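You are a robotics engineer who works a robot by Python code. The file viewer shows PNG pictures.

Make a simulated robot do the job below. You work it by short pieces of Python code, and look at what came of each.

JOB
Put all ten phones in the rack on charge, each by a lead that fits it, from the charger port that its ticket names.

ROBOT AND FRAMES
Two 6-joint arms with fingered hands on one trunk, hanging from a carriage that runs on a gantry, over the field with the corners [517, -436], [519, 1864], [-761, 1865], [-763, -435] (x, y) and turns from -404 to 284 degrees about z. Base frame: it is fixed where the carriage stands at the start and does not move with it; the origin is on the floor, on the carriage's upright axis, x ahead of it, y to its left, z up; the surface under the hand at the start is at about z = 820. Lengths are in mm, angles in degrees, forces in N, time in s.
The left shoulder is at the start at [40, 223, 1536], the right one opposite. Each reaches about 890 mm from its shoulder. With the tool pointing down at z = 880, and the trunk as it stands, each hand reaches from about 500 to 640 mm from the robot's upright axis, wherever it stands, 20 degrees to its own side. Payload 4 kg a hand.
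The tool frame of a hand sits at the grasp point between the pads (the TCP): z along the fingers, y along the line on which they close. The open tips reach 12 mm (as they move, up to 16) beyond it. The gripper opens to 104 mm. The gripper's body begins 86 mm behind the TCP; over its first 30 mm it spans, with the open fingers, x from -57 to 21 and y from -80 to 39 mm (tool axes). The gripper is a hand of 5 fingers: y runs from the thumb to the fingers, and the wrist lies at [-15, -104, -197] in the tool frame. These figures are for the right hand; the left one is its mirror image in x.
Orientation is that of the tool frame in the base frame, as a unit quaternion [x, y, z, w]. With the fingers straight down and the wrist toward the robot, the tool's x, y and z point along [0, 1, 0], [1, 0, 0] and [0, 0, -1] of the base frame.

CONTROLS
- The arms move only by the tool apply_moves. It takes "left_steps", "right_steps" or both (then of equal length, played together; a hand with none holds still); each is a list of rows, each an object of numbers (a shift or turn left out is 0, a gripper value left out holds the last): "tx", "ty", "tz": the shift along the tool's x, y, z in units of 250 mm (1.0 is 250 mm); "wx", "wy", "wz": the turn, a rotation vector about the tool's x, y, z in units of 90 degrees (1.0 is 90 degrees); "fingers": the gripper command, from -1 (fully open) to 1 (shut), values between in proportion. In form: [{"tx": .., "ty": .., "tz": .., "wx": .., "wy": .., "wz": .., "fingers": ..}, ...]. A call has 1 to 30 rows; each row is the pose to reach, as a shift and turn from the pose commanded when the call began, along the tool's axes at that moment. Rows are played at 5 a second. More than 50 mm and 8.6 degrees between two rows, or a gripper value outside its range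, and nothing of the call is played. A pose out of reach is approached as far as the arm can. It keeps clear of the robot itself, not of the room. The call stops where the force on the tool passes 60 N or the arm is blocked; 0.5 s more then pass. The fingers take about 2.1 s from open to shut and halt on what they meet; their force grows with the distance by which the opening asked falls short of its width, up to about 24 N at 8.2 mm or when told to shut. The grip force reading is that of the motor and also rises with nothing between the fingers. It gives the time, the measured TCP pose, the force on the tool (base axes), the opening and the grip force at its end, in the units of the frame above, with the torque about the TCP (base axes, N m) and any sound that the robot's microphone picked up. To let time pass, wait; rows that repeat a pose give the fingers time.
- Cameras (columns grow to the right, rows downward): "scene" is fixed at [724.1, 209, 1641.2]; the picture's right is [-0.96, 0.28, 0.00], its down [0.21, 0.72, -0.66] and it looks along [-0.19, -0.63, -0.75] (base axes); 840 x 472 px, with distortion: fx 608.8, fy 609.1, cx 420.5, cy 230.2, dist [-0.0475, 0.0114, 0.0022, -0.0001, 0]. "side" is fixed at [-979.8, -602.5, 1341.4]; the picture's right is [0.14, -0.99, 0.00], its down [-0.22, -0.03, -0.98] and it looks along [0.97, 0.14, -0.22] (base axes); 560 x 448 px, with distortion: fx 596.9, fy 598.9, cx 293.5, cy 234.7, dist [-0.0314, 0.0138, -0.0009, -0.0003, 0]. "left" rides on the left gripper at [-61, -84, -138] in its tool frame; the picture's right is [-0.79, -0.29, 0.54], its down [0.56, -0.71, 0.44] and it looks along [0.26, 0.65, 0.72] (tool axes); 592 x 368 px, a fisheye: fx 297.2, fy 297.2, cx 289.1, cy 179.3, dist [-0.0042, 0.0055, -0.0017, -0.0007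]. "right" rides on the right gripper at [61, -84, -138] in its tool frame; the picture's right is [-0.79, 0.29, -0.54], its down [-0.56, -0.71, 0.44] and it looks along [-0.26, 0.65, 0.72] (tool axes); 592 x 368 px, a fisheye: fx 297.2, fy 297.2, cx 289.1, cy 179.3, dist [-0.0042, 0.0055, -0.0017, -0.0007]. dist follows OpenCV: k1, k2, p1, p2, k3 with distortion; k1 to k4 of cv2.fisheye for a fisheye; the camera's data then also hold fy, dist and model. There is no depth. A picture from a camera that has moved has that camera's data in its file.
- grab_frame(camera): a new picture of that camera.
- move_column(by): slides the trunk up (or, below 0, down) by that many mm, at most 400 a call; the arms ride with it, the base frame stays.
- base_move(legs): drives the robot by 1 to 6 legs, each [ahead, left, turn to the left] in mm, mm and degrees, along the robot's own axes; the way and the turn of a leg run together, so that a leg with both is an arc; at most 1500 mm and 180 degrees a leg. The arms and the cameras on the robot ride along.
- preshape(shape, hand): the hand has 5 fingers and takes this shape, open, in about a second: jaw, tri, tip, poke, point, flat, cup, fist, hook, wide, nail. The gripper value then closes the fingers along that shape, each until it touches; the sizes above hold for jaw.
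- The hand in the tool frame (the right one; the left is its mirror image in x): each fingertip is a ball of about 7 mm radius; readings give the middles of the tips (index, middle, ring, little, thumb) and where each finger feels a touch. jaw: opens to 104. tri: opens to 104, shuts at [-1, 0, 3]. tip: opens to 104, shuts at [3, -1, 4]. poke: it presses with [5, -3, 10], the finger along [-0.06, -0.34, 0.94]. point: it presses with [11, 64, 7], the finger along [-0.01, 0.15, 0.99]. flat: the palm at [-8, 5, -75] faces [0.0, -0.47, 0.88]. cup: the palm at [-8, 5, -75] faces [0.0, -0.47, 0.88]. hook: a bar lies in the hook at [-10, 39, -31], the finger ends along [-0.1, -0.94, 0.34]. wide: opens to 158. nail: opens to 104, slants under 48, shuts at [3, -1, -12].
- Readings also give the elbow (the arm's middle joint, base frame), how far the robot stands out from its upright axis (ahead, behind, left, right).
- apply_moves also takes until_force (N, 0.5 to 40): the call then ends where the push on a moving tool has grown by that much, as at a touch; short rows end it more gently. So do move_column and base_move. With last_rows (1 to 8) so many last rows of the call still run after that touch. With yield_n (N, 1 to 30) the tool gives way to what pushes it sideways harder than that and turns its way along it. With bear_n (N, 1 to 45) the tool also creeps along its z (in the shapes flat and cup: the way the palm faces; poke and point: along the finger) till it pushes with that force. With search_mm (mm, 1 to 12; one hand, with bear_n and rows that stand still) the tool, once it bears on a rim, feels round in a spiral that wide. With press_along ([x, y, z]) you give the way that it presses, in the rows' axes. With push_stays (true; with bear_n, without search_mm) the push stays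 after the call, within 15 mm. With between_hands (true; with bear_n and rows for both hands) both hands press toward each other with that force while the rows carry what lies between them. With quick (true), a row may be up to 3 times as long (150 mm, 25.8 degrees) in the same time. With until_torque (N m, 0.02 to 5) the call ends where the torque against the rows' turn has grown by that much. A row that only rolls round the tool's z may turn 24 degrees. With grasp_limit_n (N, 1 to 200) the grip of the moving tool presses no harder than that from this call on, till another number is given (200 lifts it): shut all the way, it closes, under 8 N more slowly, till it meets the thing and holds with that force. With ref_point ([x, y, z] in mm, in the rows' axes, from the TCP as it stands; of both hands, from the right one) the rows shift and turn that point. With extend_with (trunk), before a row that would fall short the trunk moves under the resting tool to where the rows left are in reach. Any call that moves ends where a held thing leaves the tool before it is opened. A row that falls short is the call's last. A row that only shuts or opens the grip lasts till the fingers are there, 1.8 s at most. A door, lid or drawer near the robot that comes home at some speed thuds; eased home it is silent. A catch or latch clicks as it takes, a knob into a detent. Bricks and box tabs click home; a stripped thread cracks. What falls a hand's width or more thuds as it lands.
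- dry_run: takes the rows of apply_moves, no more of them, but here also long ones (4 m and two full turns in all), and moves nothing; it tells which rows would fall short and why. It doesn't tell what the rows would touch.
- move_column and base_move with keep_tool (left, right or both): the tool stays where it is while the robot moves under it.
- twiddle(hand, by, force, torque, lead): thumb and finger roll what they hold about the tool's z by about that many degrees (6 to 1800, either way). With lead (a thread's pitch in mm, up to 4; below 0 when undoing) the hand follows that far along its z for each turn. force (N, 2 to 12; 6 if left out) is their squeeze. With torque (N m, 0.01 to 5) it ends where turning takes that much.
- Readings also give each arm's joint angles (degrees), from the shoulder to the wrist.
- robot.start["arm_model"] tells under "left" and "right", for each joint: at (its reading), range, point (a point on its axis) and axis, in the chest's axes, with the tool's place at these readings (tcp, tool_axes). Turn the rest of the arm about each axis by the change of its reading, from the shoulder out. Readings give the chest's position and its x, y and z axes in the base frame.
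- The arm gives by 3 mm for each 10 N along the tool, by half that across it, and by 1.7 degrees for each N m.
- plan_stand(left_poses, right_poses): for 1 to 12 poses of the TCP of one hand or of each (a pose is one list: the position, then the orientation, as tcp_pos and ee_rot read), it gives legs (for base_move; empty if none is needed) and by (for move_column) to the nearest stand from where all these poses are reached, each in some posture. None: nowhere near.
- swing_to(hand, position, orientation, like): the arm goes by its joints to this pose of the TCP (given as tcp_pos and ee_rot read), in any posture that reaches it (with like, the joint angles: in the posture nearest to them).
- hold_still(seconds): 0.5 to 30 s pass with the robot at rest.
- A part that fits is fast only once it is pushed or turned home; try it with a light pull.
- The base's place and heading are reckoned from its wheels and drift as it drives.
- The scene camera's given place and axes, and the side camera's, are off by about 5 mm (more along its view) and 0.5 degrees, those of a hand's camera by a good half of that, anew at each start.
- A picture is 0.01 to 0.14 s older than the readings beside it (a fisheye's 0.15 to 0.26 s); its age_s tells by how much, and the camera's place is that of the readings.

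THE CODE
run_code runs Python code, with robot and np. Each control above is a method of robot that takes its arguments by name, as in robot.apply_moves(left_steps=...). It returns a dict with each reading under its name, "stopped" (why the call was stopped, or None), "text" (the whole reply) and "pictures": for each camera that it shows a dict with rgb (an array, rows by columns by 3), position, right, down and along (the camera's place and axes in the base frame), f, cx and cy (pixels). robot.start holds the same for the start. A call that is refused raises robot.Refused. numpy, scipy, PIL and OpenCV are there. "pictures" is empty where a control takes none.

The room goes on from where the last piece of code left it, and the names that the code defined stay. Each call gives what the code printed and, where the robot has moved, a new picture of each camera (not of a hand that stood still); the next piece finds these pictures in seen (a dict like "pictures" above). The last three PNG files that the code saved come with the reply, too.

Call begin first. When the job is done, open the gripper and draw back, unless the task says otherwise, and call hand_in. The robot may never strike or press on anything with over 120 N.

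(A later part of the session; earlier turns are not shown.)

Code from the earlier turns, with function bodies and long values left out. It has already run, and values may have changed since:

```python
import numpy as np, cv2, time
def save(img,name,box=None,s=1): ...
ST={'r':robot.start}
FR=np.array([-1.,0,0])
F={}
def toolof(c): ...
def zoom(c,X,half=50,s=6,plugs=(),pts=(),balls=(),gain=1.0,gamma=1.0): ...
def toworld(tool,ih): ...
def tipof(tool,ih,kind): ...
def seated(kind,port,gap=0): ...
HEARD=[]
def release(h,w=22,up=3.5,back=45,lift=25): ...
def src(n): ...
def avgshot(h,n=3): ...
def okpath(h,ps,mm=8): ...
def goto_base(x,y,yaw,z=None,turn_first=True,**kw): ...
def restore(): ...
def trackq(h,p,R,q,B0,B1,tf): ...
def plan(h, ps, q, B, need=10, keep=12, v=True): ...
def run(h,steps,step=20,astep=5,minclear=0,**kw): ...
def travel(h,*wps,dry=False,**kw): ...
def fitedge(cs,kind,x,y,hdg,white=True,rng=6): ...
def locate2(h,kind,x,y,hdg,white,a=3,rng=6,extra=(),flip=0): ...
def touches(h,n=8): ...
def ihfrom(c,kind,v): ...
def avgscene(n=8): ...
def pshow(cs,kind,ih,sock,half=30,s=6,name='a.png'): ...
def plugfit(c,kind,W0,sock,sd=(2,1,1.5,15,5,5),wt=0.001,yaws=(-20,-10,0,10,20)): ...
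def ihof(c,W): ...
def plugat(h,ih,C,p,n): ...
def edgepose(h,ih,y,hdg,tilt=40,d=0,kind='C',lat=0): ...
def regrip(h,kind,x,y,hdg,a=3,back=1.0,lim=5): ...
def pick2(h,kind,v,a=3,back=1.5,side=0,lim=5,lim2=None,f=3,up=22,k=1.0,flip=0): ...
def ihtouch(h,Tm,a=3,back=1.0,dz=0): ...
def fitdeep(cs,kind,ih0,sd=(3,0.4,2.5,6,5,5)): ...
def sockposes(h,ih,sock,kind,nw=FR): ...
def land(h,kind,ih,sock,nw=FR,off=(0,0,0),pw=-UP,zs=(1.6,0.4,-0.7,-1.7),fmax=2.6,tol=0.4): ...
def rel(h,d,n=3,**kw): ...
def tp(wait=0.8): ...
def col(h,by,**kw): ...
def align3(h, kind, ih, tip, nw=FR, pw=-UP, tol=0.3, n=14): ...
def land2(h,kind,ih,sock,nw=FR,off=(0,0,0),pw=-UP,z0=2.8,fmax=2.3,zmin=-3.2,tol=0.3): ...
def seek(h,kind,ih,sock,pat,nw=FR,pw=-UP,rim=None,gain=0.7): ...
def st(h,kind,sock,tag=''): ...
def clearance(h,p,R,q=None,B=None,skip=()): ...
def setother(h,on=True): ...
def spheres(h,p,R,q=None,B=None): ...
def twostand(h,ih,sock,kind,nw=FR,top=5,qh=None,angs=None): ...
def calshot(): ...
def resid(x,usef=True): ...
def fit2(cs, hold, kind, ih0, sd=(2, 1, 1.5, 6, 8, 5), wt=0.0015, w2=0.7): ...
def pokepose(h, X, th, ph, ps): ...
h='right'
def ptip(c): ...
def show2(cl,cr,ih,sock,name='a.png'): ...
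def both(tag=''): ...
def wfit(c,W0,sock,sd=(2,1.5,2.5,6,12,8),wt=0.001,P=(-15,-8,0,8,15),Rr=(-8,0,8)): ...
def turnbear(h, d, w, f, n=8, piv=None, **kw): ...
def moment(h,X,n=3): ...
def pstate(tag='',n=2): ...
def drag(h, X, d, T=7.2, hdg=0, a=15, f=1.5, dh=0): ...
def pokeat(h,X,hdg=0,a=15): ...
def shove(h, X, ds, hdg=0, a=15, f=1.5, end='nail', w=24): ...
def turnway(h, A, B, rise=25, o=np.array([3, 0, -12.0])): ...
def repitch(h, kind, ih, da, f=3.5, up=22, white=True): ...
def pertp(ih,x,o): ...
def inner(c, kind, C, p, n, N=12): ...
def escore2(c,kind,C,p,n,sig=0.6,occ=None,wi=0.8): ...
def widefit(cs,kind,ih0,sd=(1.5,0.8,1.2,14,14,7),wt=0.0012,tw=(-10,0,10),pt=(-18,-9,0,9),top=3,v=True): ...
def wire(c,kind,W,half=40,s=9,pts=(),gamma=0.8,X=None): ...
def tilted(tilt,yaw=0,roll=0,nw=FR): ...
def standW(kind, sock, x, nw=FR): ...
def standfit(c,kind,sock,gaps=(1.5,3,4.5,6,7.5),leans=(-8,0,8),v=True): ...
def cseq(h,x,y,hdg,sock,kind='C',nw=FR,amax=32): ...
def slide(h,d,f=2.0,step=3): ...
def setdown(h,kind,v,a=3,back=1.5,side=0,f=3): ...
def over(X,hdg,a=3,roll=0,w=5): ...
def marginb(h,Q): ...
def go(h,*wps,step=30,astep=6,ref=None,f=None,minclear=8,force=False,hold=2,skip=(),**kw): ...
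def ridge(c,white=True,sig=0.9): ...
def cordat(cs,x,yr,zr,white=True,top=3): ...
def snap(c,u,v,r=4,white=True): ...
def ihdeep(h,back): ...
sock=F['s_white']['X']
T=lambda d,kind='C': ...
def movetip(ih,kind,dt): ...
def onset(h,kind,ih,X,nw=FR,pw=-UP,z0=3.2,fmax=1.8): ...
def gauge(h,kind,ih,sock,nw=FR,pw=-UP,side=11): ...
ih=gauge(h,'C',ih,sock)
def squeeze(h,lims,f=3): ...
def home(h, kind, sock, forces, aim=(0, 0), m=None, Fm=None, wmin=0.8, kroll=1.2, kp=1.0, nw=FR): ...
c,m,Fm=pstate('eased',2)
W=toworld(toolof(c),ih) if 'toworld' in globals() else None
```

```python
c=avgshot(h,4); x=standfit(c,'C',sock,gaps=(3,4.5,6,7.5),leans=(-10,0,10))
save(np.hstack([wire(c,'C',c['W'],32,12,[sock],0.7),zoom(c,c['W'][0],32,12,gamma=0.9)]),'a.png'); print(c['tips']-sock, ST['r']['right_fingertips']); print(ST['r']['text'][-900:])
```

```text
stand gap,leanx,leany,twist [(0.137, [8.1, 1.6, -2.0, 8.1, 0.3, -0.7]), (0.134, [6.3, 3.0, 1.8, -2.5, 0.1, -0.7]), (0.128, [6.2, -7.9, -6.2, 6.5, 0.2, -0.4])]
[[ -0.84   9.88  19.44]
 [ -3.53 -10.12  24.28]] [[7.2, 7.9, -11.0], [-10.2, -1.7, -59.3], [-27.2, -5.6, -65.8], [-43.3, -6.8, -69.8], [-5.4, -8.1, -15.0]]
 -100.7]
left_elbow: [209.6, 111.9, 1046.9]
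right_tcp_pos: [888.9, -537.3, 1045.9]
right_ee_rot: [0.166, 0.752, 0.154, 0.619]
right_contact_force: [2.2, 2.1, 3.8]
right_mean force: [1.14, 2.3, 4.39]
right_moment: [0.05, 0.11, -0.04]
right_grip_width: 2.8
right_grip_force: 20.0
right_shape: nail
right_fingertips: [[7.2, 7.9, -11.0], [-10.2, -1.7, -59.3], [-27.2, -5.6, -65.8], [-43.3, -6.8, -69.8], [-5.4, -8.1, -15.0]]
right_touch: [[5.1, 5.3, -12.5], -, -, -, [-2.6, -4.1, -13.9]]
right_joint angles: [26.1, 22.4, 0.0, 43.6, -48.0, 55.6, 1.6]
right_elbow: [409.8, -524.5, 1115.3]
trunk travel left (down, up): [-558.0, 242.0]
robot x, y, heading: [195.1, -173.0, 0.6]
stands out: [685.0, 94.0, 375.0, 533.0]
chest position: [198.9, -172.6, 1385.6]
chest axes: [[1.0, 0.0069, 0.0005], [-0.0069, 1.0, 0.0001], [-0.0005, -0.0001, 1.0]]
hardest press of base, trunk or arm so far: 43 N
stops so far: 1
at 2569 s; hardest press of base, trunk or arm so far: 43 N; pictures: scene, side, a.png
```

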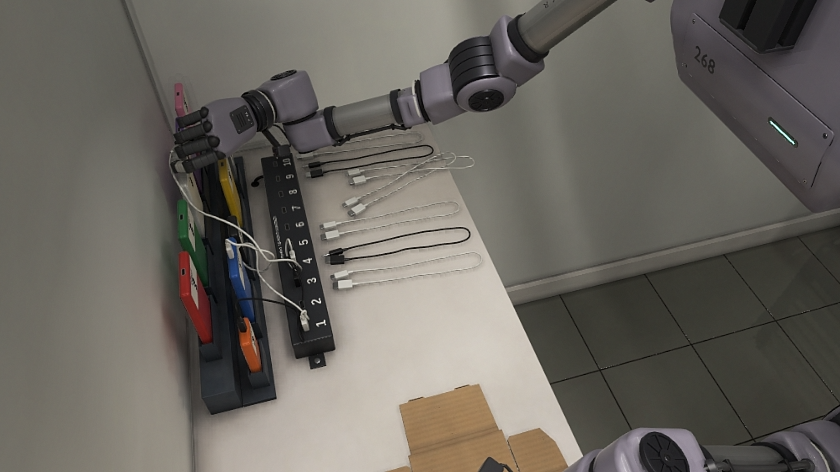

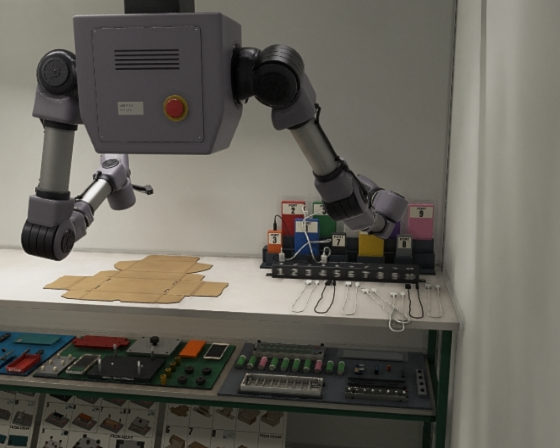

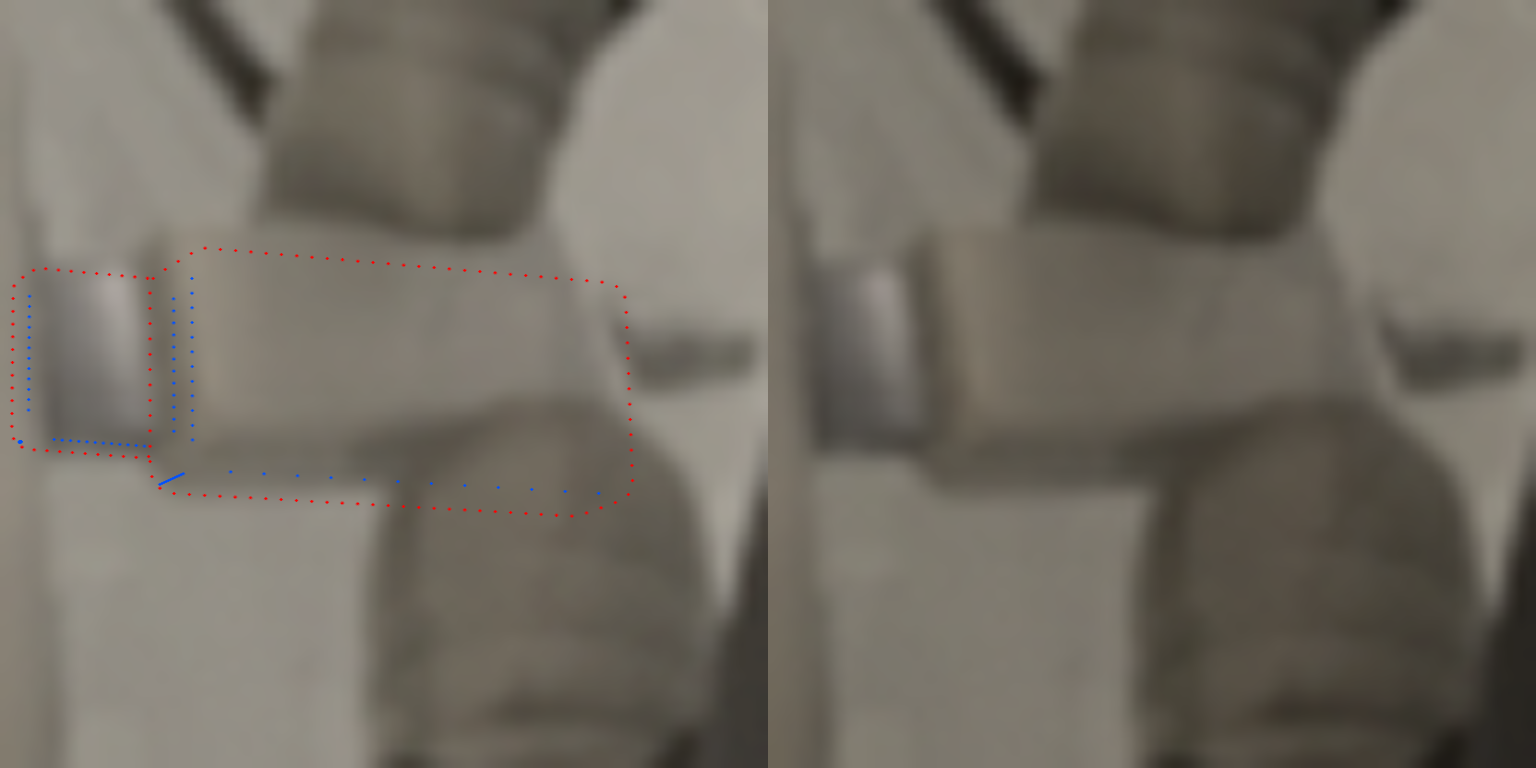

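```python
cs=[]
for d,w,f_ in (((0,-0.3),(4,0,0),4),((0,0),(3,-1,0),5)):
    turnbear(h,d,w,f_); c,m,Fm=pstate('roll',1); cs.append(c); print(c['tips']-sock)
save(np.hstack([wire(k,'C',seated('C',sock,6)[1:3]+(FR,),32,12,[sock],0.8) for k in cs]),'a.png')
```

```text
roll pinch [-1.5 -1.  21.3] kin [ 0.2 -0.9 23.4] F [1.1 1.  4.4] M [ 5. 36. 64.] w 2.8 g 20.0 T [-5.4, -8.1, -15.0] 15
[[ -0.2    9.15  19.68]
 [ -2.8  -11.18  22.98]]
roll pinch [-1.6 -1.3 21.6] kin [ 0.7 -1.5 23. ] F [0.5 0.6 5.2] M [-19.   1. -32.] w 2.8 g 19.5 T [-5.4, -8.1, -15.0] 12
[[ -0.26   8.91  20.46]
 [ -2.97 -11.53  22.77]]
at 2573 s; hardest press of base, trunk or arm so far: 43 N; pictures: scene, right, side, a.png
```

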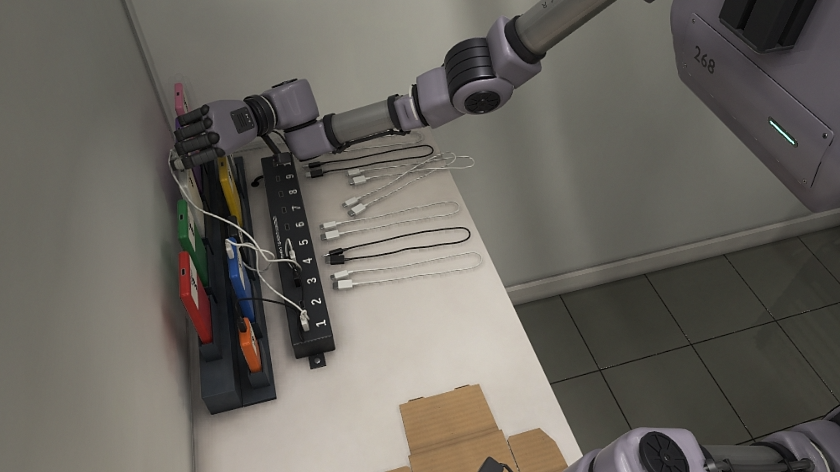

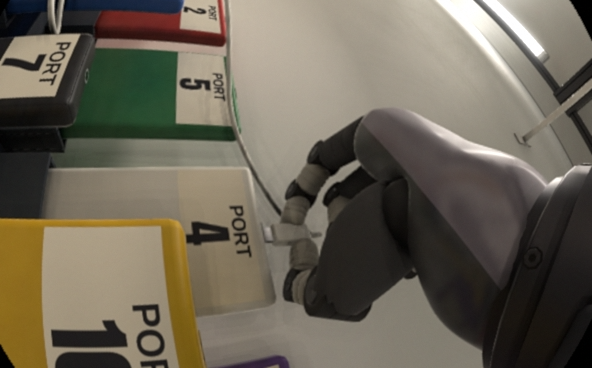

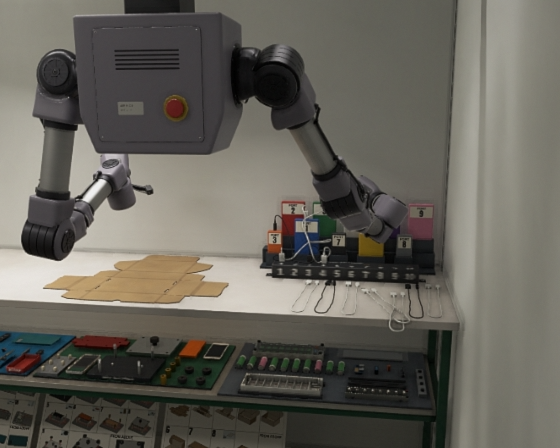

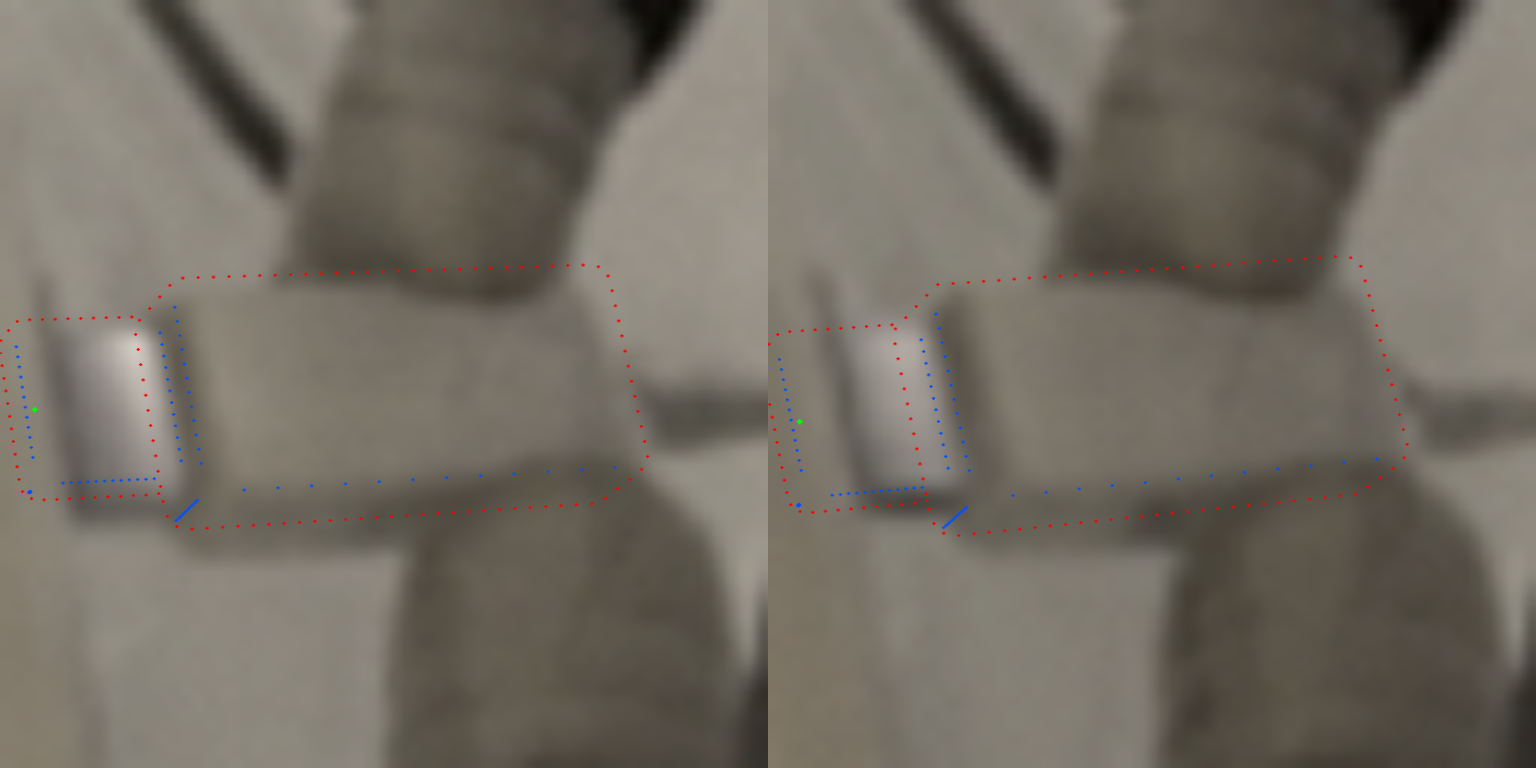

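```python
cs=[]; n0=len(HEARD)
for d,w,f_ in (((0.3,0.5),(0,0,0),8),((0,0),(0,0,0),11)):
    turnbear(h,d,w,f_); c,m,Fm=pstate('push',1); cs.append(c); print(c['tips']-sock)
    if len(HEARD)>n0: break
save(np.hstack([wire(k,'C',seated('C',sock,6)[1:3]+(FR,),32,12,[sock],0.8) for k in cs]),'a.png'); print(HEARD[n0:])
```

```text
push pinch [-0.8 -1.4 20.5] kin [ 0.4 -2.  22.6] F [0.8 0.3 7.5] M [-60.  58.  -4.] w 2.8 g 20.6 T [-5.4, -8.1, -15.0] 11
[[  0.49   8.85  19.34]
 [ -2.16 -11.61  21.62]]
push pinch [ 0.2 -1.  19.6] kin [ 1.7 -1.9 21.2] F [ 1.4  0.3 10.1] M [27. 59. -3.] w 2.9 g 19.7 T [-5.4, -8.1, -15.0] 12
[[  1.56   9.21  18.42]
 [ -1.1  -11.25  20.7 ]]
[]
at 2578 s; hardest press of base, trunk or arm so far: 43 N; pictures: scene, side, a.png
```

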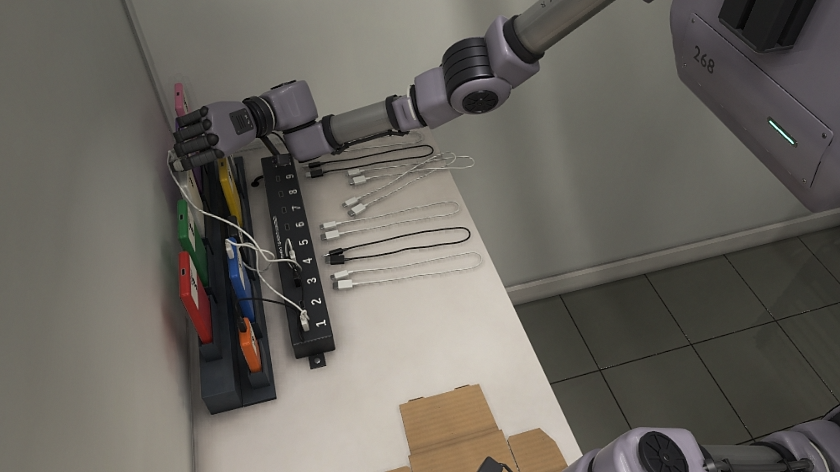

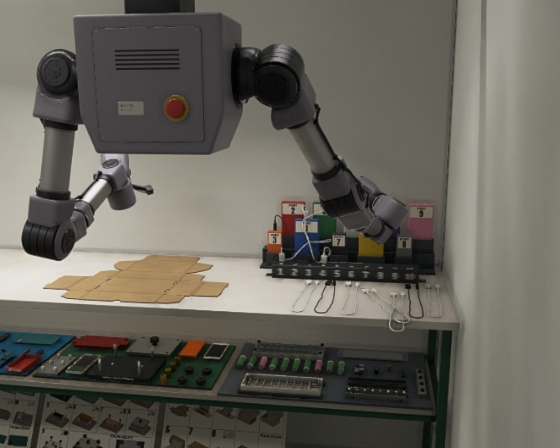

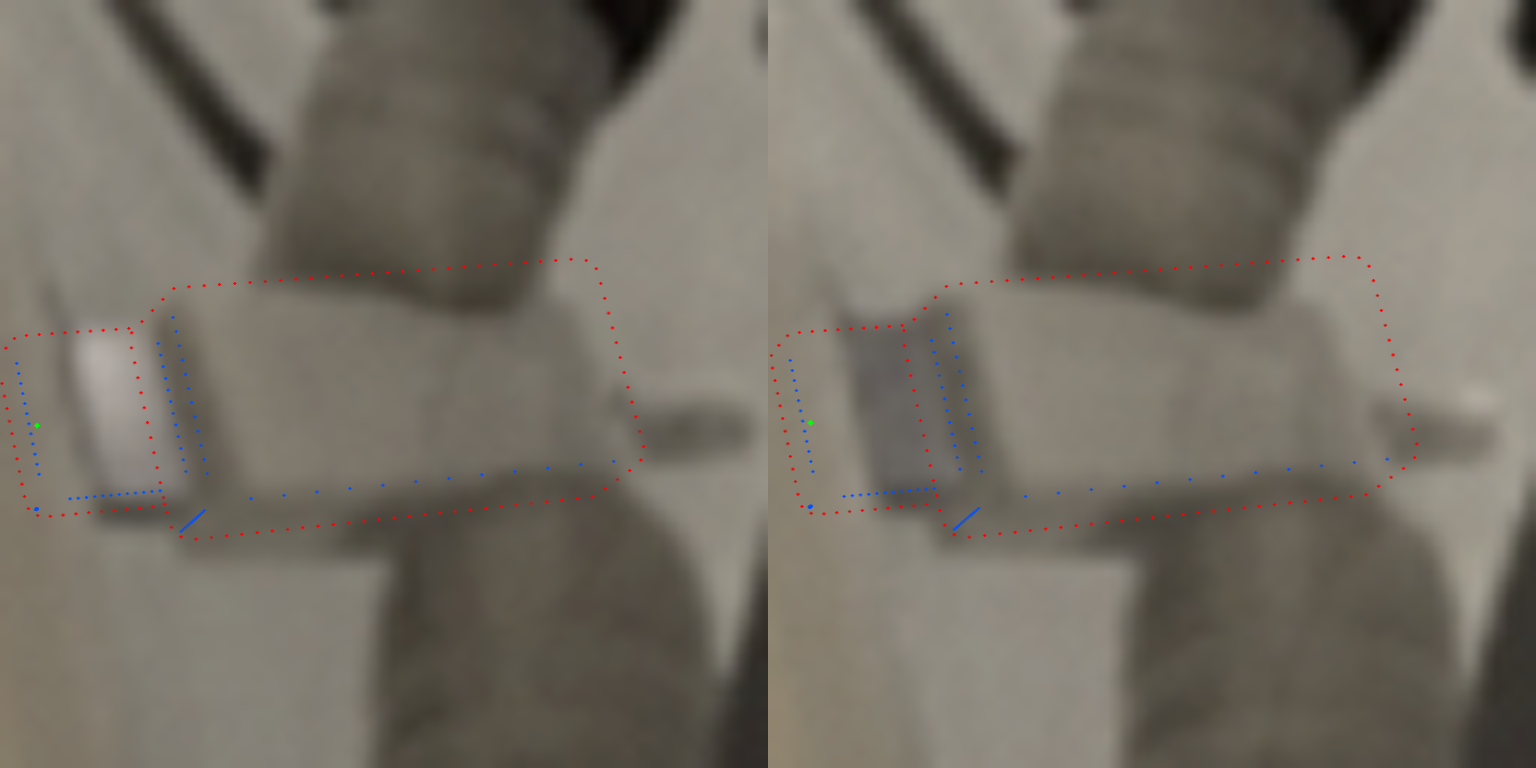

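```python
cs=[]; n0=len(HEARD)
for d,w,f_ in (((-1.5,0.8),(0,0,0),4),((-1.0,0.3),(0,0,0),6)):
    turnbear(h,d,w,f_); c,m,Fm=pstate('push',1); cs.append(c); print(c['tips']-sock)
    if len(HEARD)>n0: break
save(np.hstack([wire(k,'C',seated('C',sock,6)[1:3]+(FR,),32,12,[sock],0.8) for k in cs]),'a.png'); print(HEARD[n0:])
```

```text
push pinch [-2.6 -0.8 20.6] kin [-0.9 -1.2 21.8] F [0.4 0.4 3.8] M [-32.  -6.  45.] w 2.9 g 20.0 T [-5.4, -8.1, -15.0] 11
[[ -1.31   9.47  19.47]
 [ -3.99 -10.98  21.76]]
push pinch [-3.7 -0.4 20.4] kin [-2.2  0.1 22.2] F [0.9 0.2 5.2] M [ 7.  3. 12.] w 2.9 g 20.3 T [-5.4, -8.1, -15.0] 13
[[ -2.33   9.85  19.21]
 [ -5.   -10.6   21.52]]
[]
at 2583 s; hardest press of base, trunk or arm so far: 43 N; pictures: scene, right, side, a.png
```

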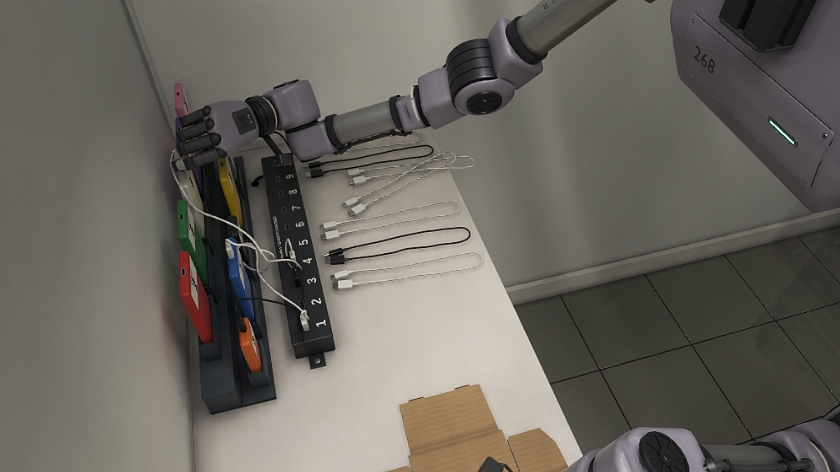

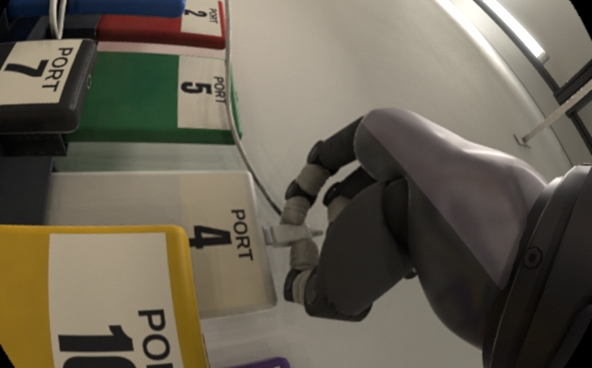

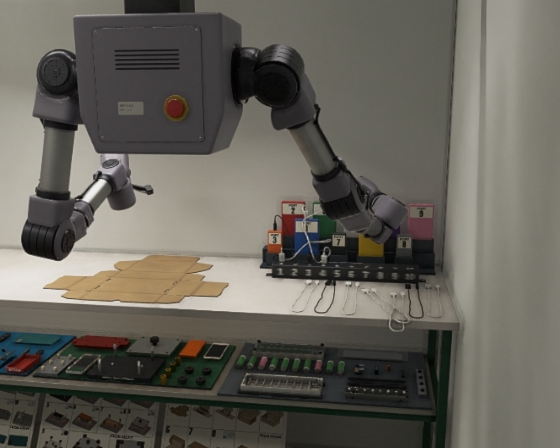

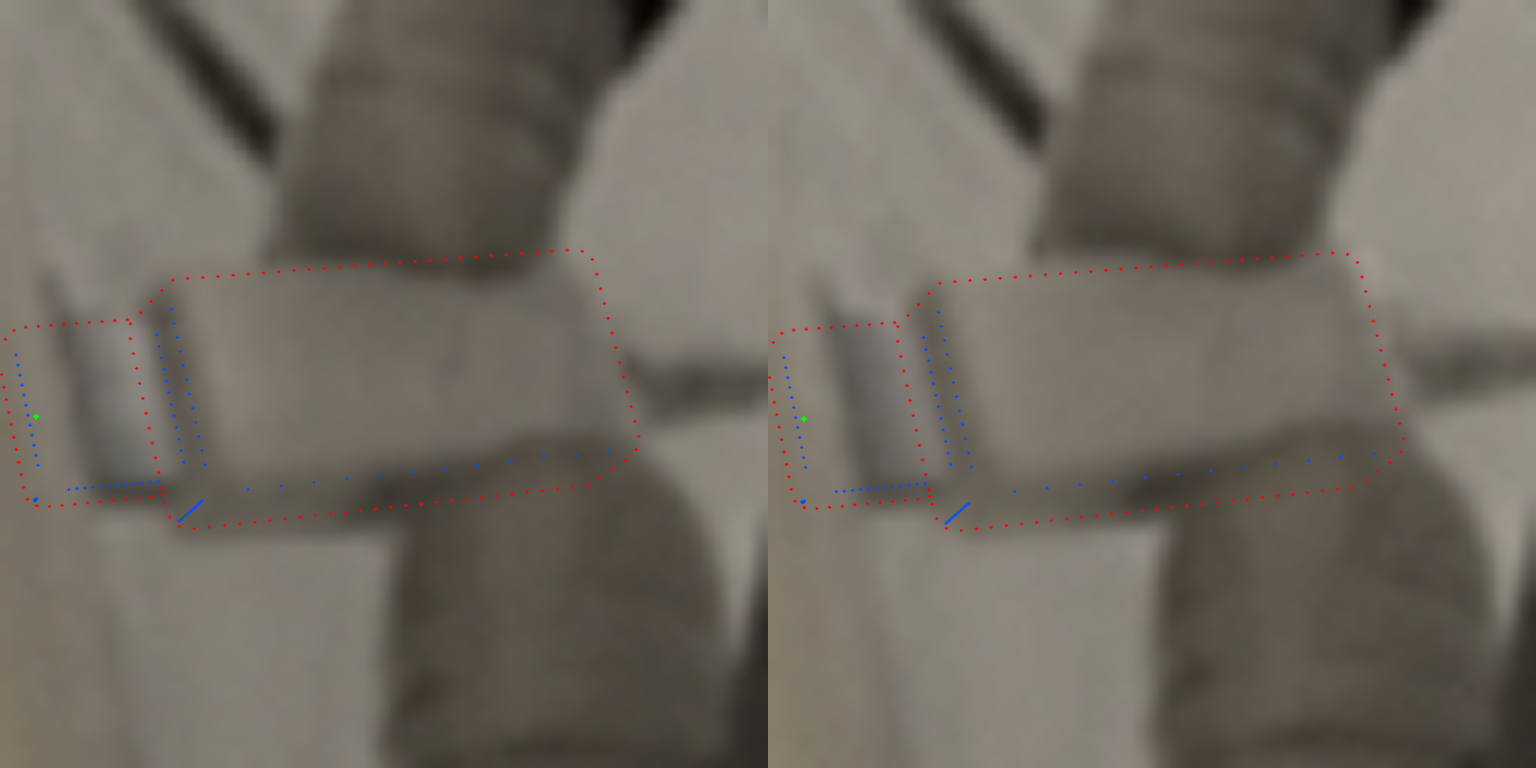

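```python
cs=[]; n0=len(HEARD); aim=np.array([-3.5,-0.4]); fl=5.2
for f_ in (8,10.5,13):
    d=(aim-m[:2])*0.8+[-0.25*(f_-fl),0]; fl=f_
    turnbear(h,d,(0,0,0),f_); c,m,Fm=pstate('push',1); cs.append(c)
    if len(HEARD)>n0 or ST['r'][h+'_grip_width']<1.5: break
save(np.hstack([wire(k,'C',seated('C',sock,6)[1:3]+(FR,),32,9,[sock],0.8) for k in cs]),'a.png'); print(HEARD[n0:])
```

```text
push pinch [-3.8 -0.7 19.8] kin [-2.2 -0.  21.7] F [0.7 0.6 8.3] M [39. 45. 16.] w 2.9 g 19.7 T [-5.4, -8.1, -15.0] 15
push pinch [-3.2 -0.1 19.4] kin [-1.4 -1.  19.8] F [ 0.6  0.5 10.2] M [ -7. -16.  16.] w 2.9 g 20.0 T [-5.4, -8.1, -15.0] 12
push pinch [-4.2 -0.4 18.9] kin [-2.  -1.2 22. ] F [ 0.5  0.4 12.8] M [15. -2. 35.] w 2.9 g 20.1 T [-6.6, -8.3, -15.2] 14
[]
at 2590 s; hardest press of base, trunk or arm so far: 43 N; pictures: scene, side, a.png
```

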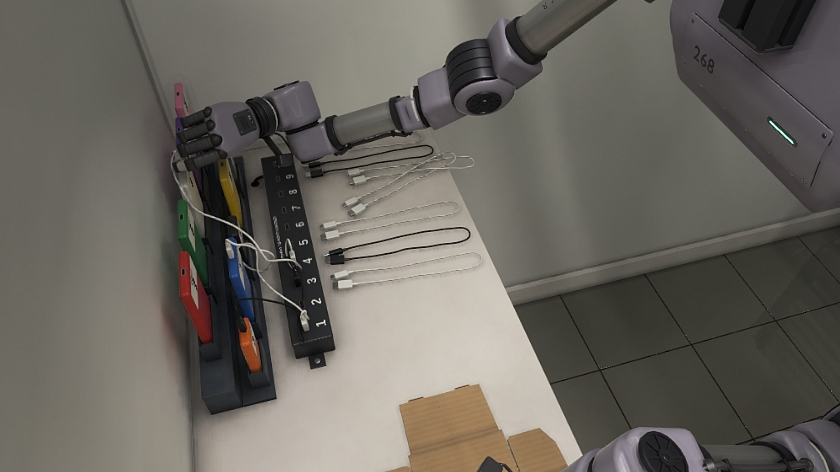

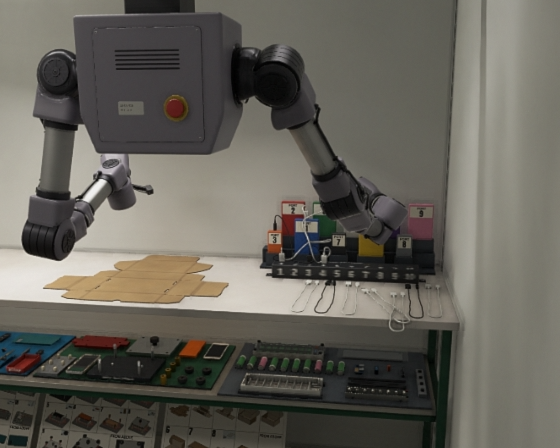

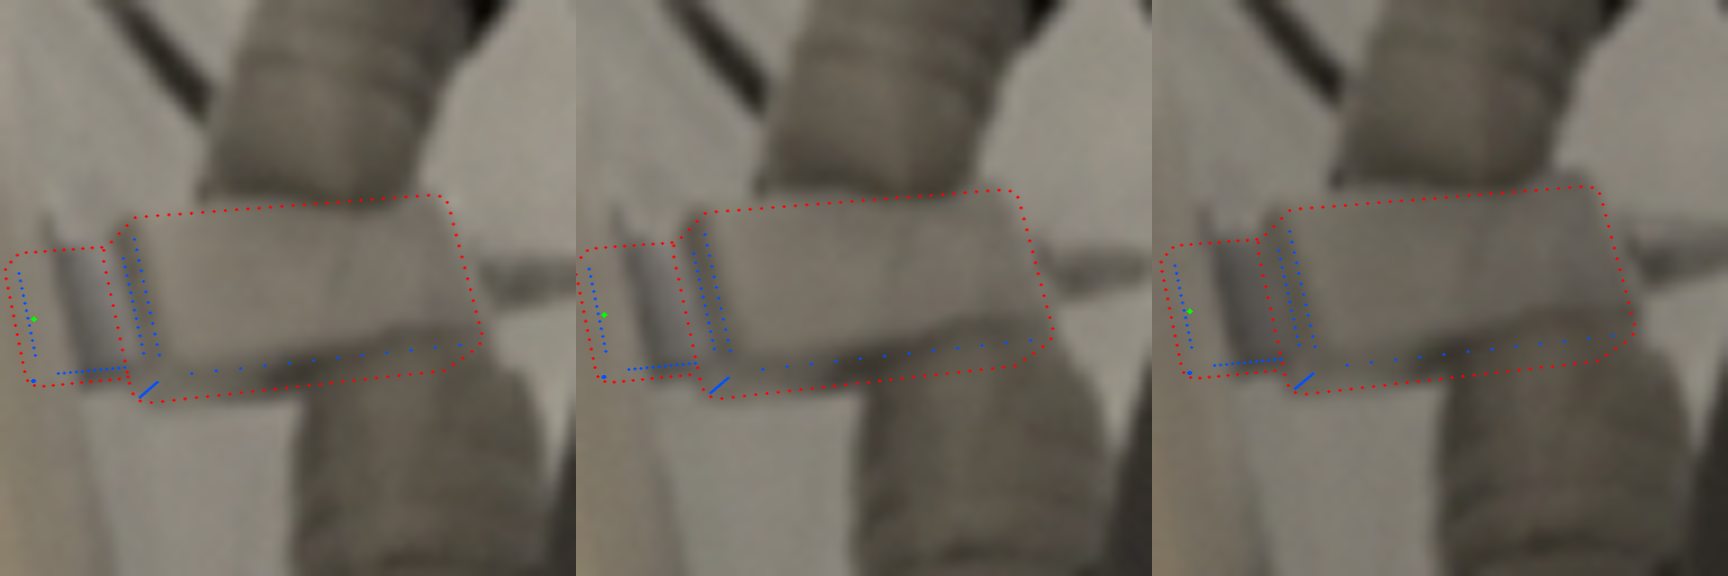

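```python
cs=[]; n0=len(HEARD)
turnbear(h,(1.8,0),(0,0,0),4); turnbear(h,(0,0),(0,0,7),4); c,m,Fm=pstate('untwist',1); cs.append(c); print(c['tips']-sock); fl=4
for f_ in (7,10):
    if len(HEARD)>n0 or ST['r'][h+'_grip_width']<1.5: break
    d=(aim-m[:2])*0.8+[-0.25*(f_-fl),0]; fl=f_
    turnbear(h,d,(0,0,0),f_); c,m,Fm=pstate('push',1); cs.append(c)
save(np.hstack([wire(k,'C',seated('C',sock,6)[1:3]+(FR,),32,9,[sock],0.8) for k in cs]),'a.png'); print(HEARD[n0:])
```

```text
untwist pinch [-4.3  0.1 19.2] kin [-1.6 -0.6 21.5] F [0.5 0.6 3.7] M [  1. -23. -43.] w 3.0 g 20.1 T [-4.5, -8.5, -15.3] 17
[[ -3.98  10.4   18.51]
 [ -4.61 -10.14  19.94]]
push pinch [-4.1  0.  18.7] kin [-2.2 -0.8 19.7] F [0.2 0.7 6.4] M [13.  5. -3.] w 3.0 g 20.4 T [-4.5, -8.5, -15.3] 15
push pinch [-3.8 -0.3 18.1] kin [-2.1 -0.4 19.2] F [0.2 2.  9.1] M [-24.  34.  11.] w 3.0 g 20.1 T [-4.5, -8.5, -15.3] 17
[]
at 2599 s; hardest press of base, trunk or arm so far: 43 N; pictures: scene, right, side, a.png
```

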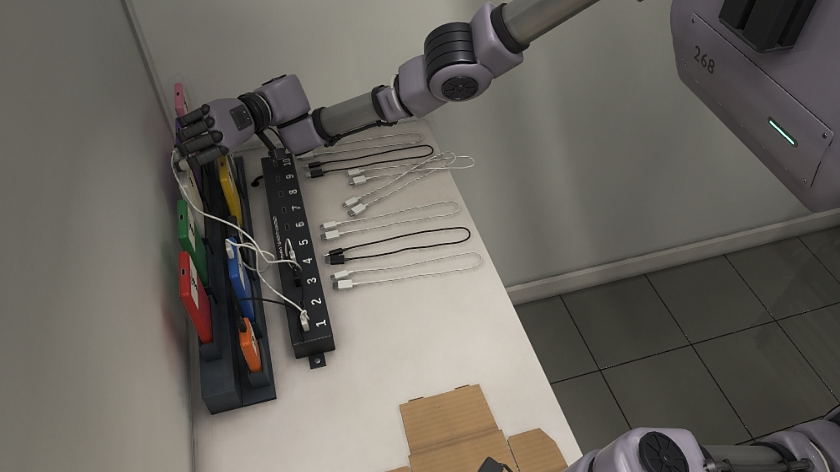

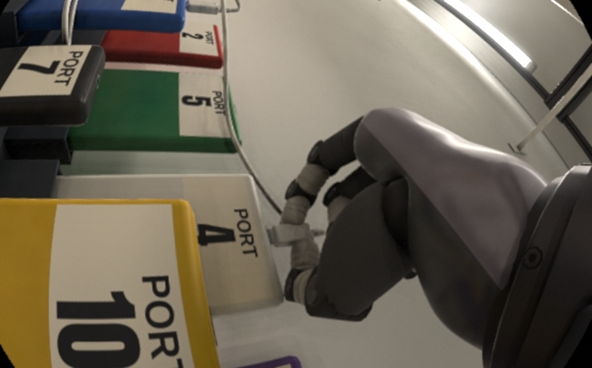

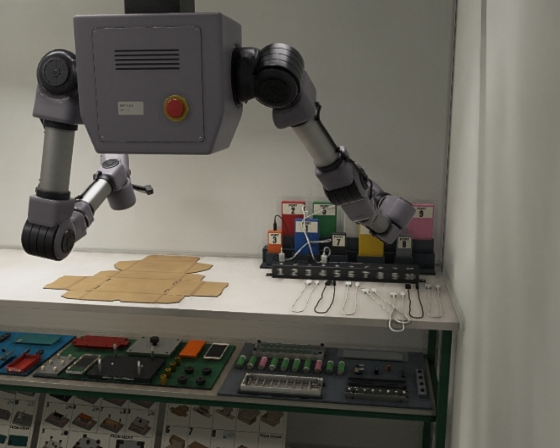

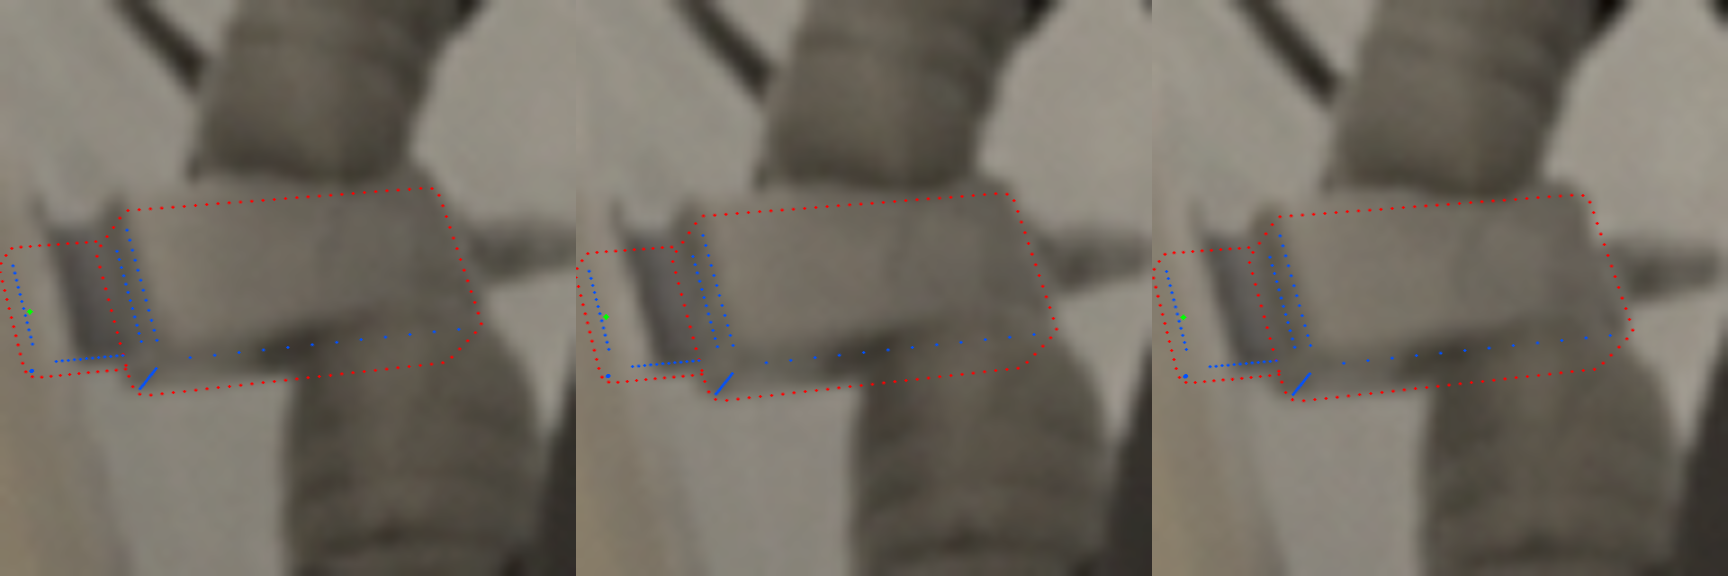

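```python
cs=[]; n0=len(HEARD); fl=9.5
for f_ in (10,12.5,15):
    d=np.clip([0.5*Fm[0],0.5*Fm[1]],-1,1)+[-0.22*(f_-fl),0]; fl=f_
    turnbear(h,d,(0,0,0),f_); c,m,Fm=pstate('push',1); cs.append(c)
    if len(HEARD)>n0 or ST['r'][h+'_grip_width']<1.5: break
save(np.hstack([wire(k,'C',seated('C',sock,6)[1:3]+(FR,),32,9,[sock],0.8) for k in cs]),'a.png'); print(HEARD[n0:])
```

```text
push pinch [-3.4  0.  17.4] kin [-0.9 -1.2 18.5] F [0.6 1.3 9.9] M [-8. 39. -4.] w 2.6 g 20.2 T [-4.5, -8.5, -15.3] 17
>> heard: snap t 2602.6
push pinch [-3.3  0.2 14.9] kin [ 0.  -0.7 16.4] F [ 0.5  1.2 11.5] M [-21.  -1.  14.] w 2.6 g 20.4 T [-6.1, -8.2, -15.3] 16
[(2602.6, 'heard: snap')]
at 2603 s; hardest press of base, trunk or arm so far: 43 N; pictures: scene, right, side, a.png
```

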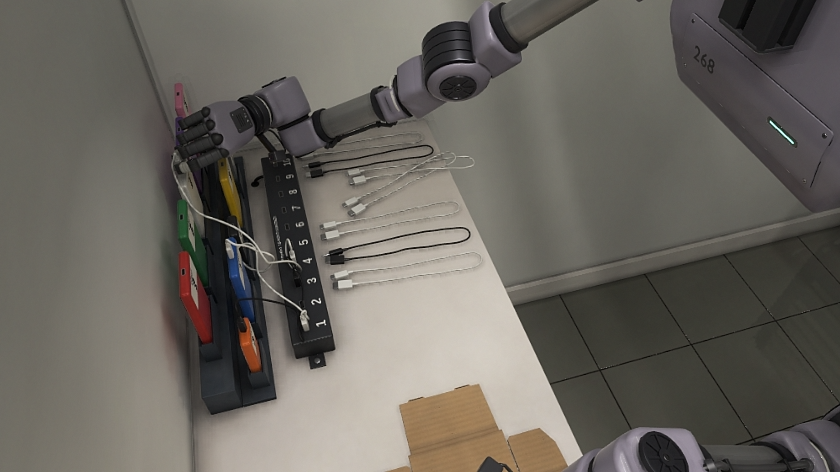

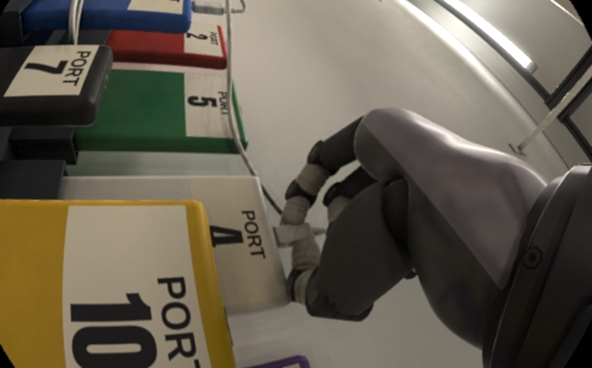

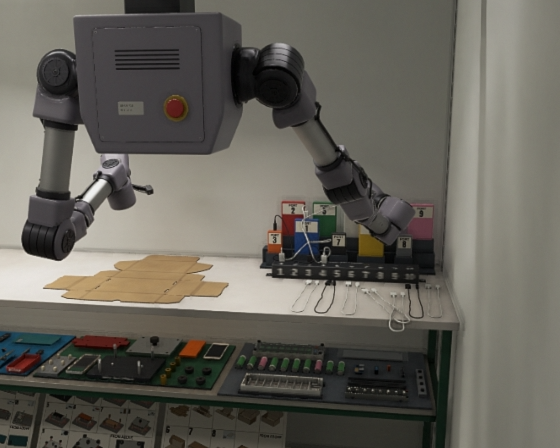

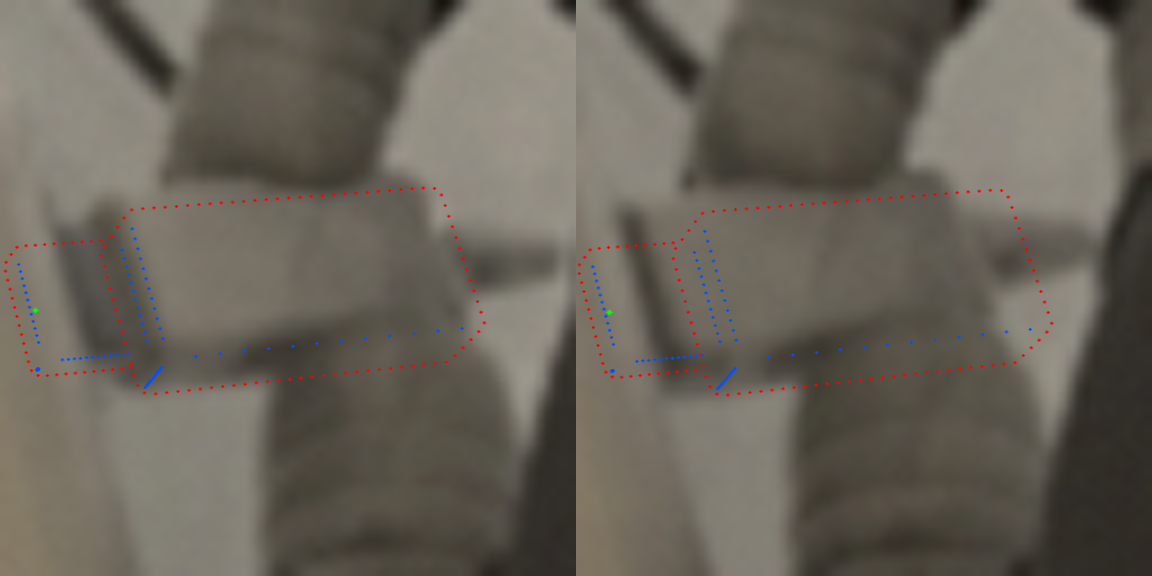

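```python
turnbear(h,(0,0.4),(0,0,0),13,n=6); c,m,Fm=pstate('firm',1)
turnbear(h,(2.0,0),(0,0,0),2); c,m,Fm=pstate('unloaded',1)
release(h,w=15,up=1.0,back=45,lift=20); c2=avgshot(h,3)
x=standfit(c2,'C',sock,gaps=(1,2,3),leans=(0,))
save(np.hstack([wire(k,'C',seated('C',sock,1.5)[1:3]+(FR,),32,9,[sock],0.8) for k in (c,c2)]),'a.png'); print(HEARD[-2:])
```

```text
firm pinch [-3.3  0.4 14.6] kin [ 0.1 -0.4 16.1] F [ 0.1  0.2 12.7] M [-32.  16.   3.] w 2.6 g 19.9 T [-6.1, -8.2, -15.3] 16
unloaded pinch [-3.7  2.1 16.1] kin [-2.9  2.4 17. ] F [ 0.1 -1.1  1.2] M [12.  9.  9.] w 3.1 g 19.9 T [-5.1, -7.7, -14.8] 17
r w 14.9 g 0.1 F [0.26, 0.13, 6.78] I [7.3, 14.2, -11.7] T [0.7, -14.8, -13.9] touch [None, None, None, None, [4.4, -40.7, -21.1]] [] 
 stand gap,leanx,leany,twist [(0.191, [2.8, -0.2, 7.0, 2.1, -0.0, 0.5])]
[(2433.5, 'heard: thud'), (2602.6, 'heard: snap')]
at 2614 s; hardest press of base, trunk or arm so far: 43 N; pictures: scene, right, side, a.png
```

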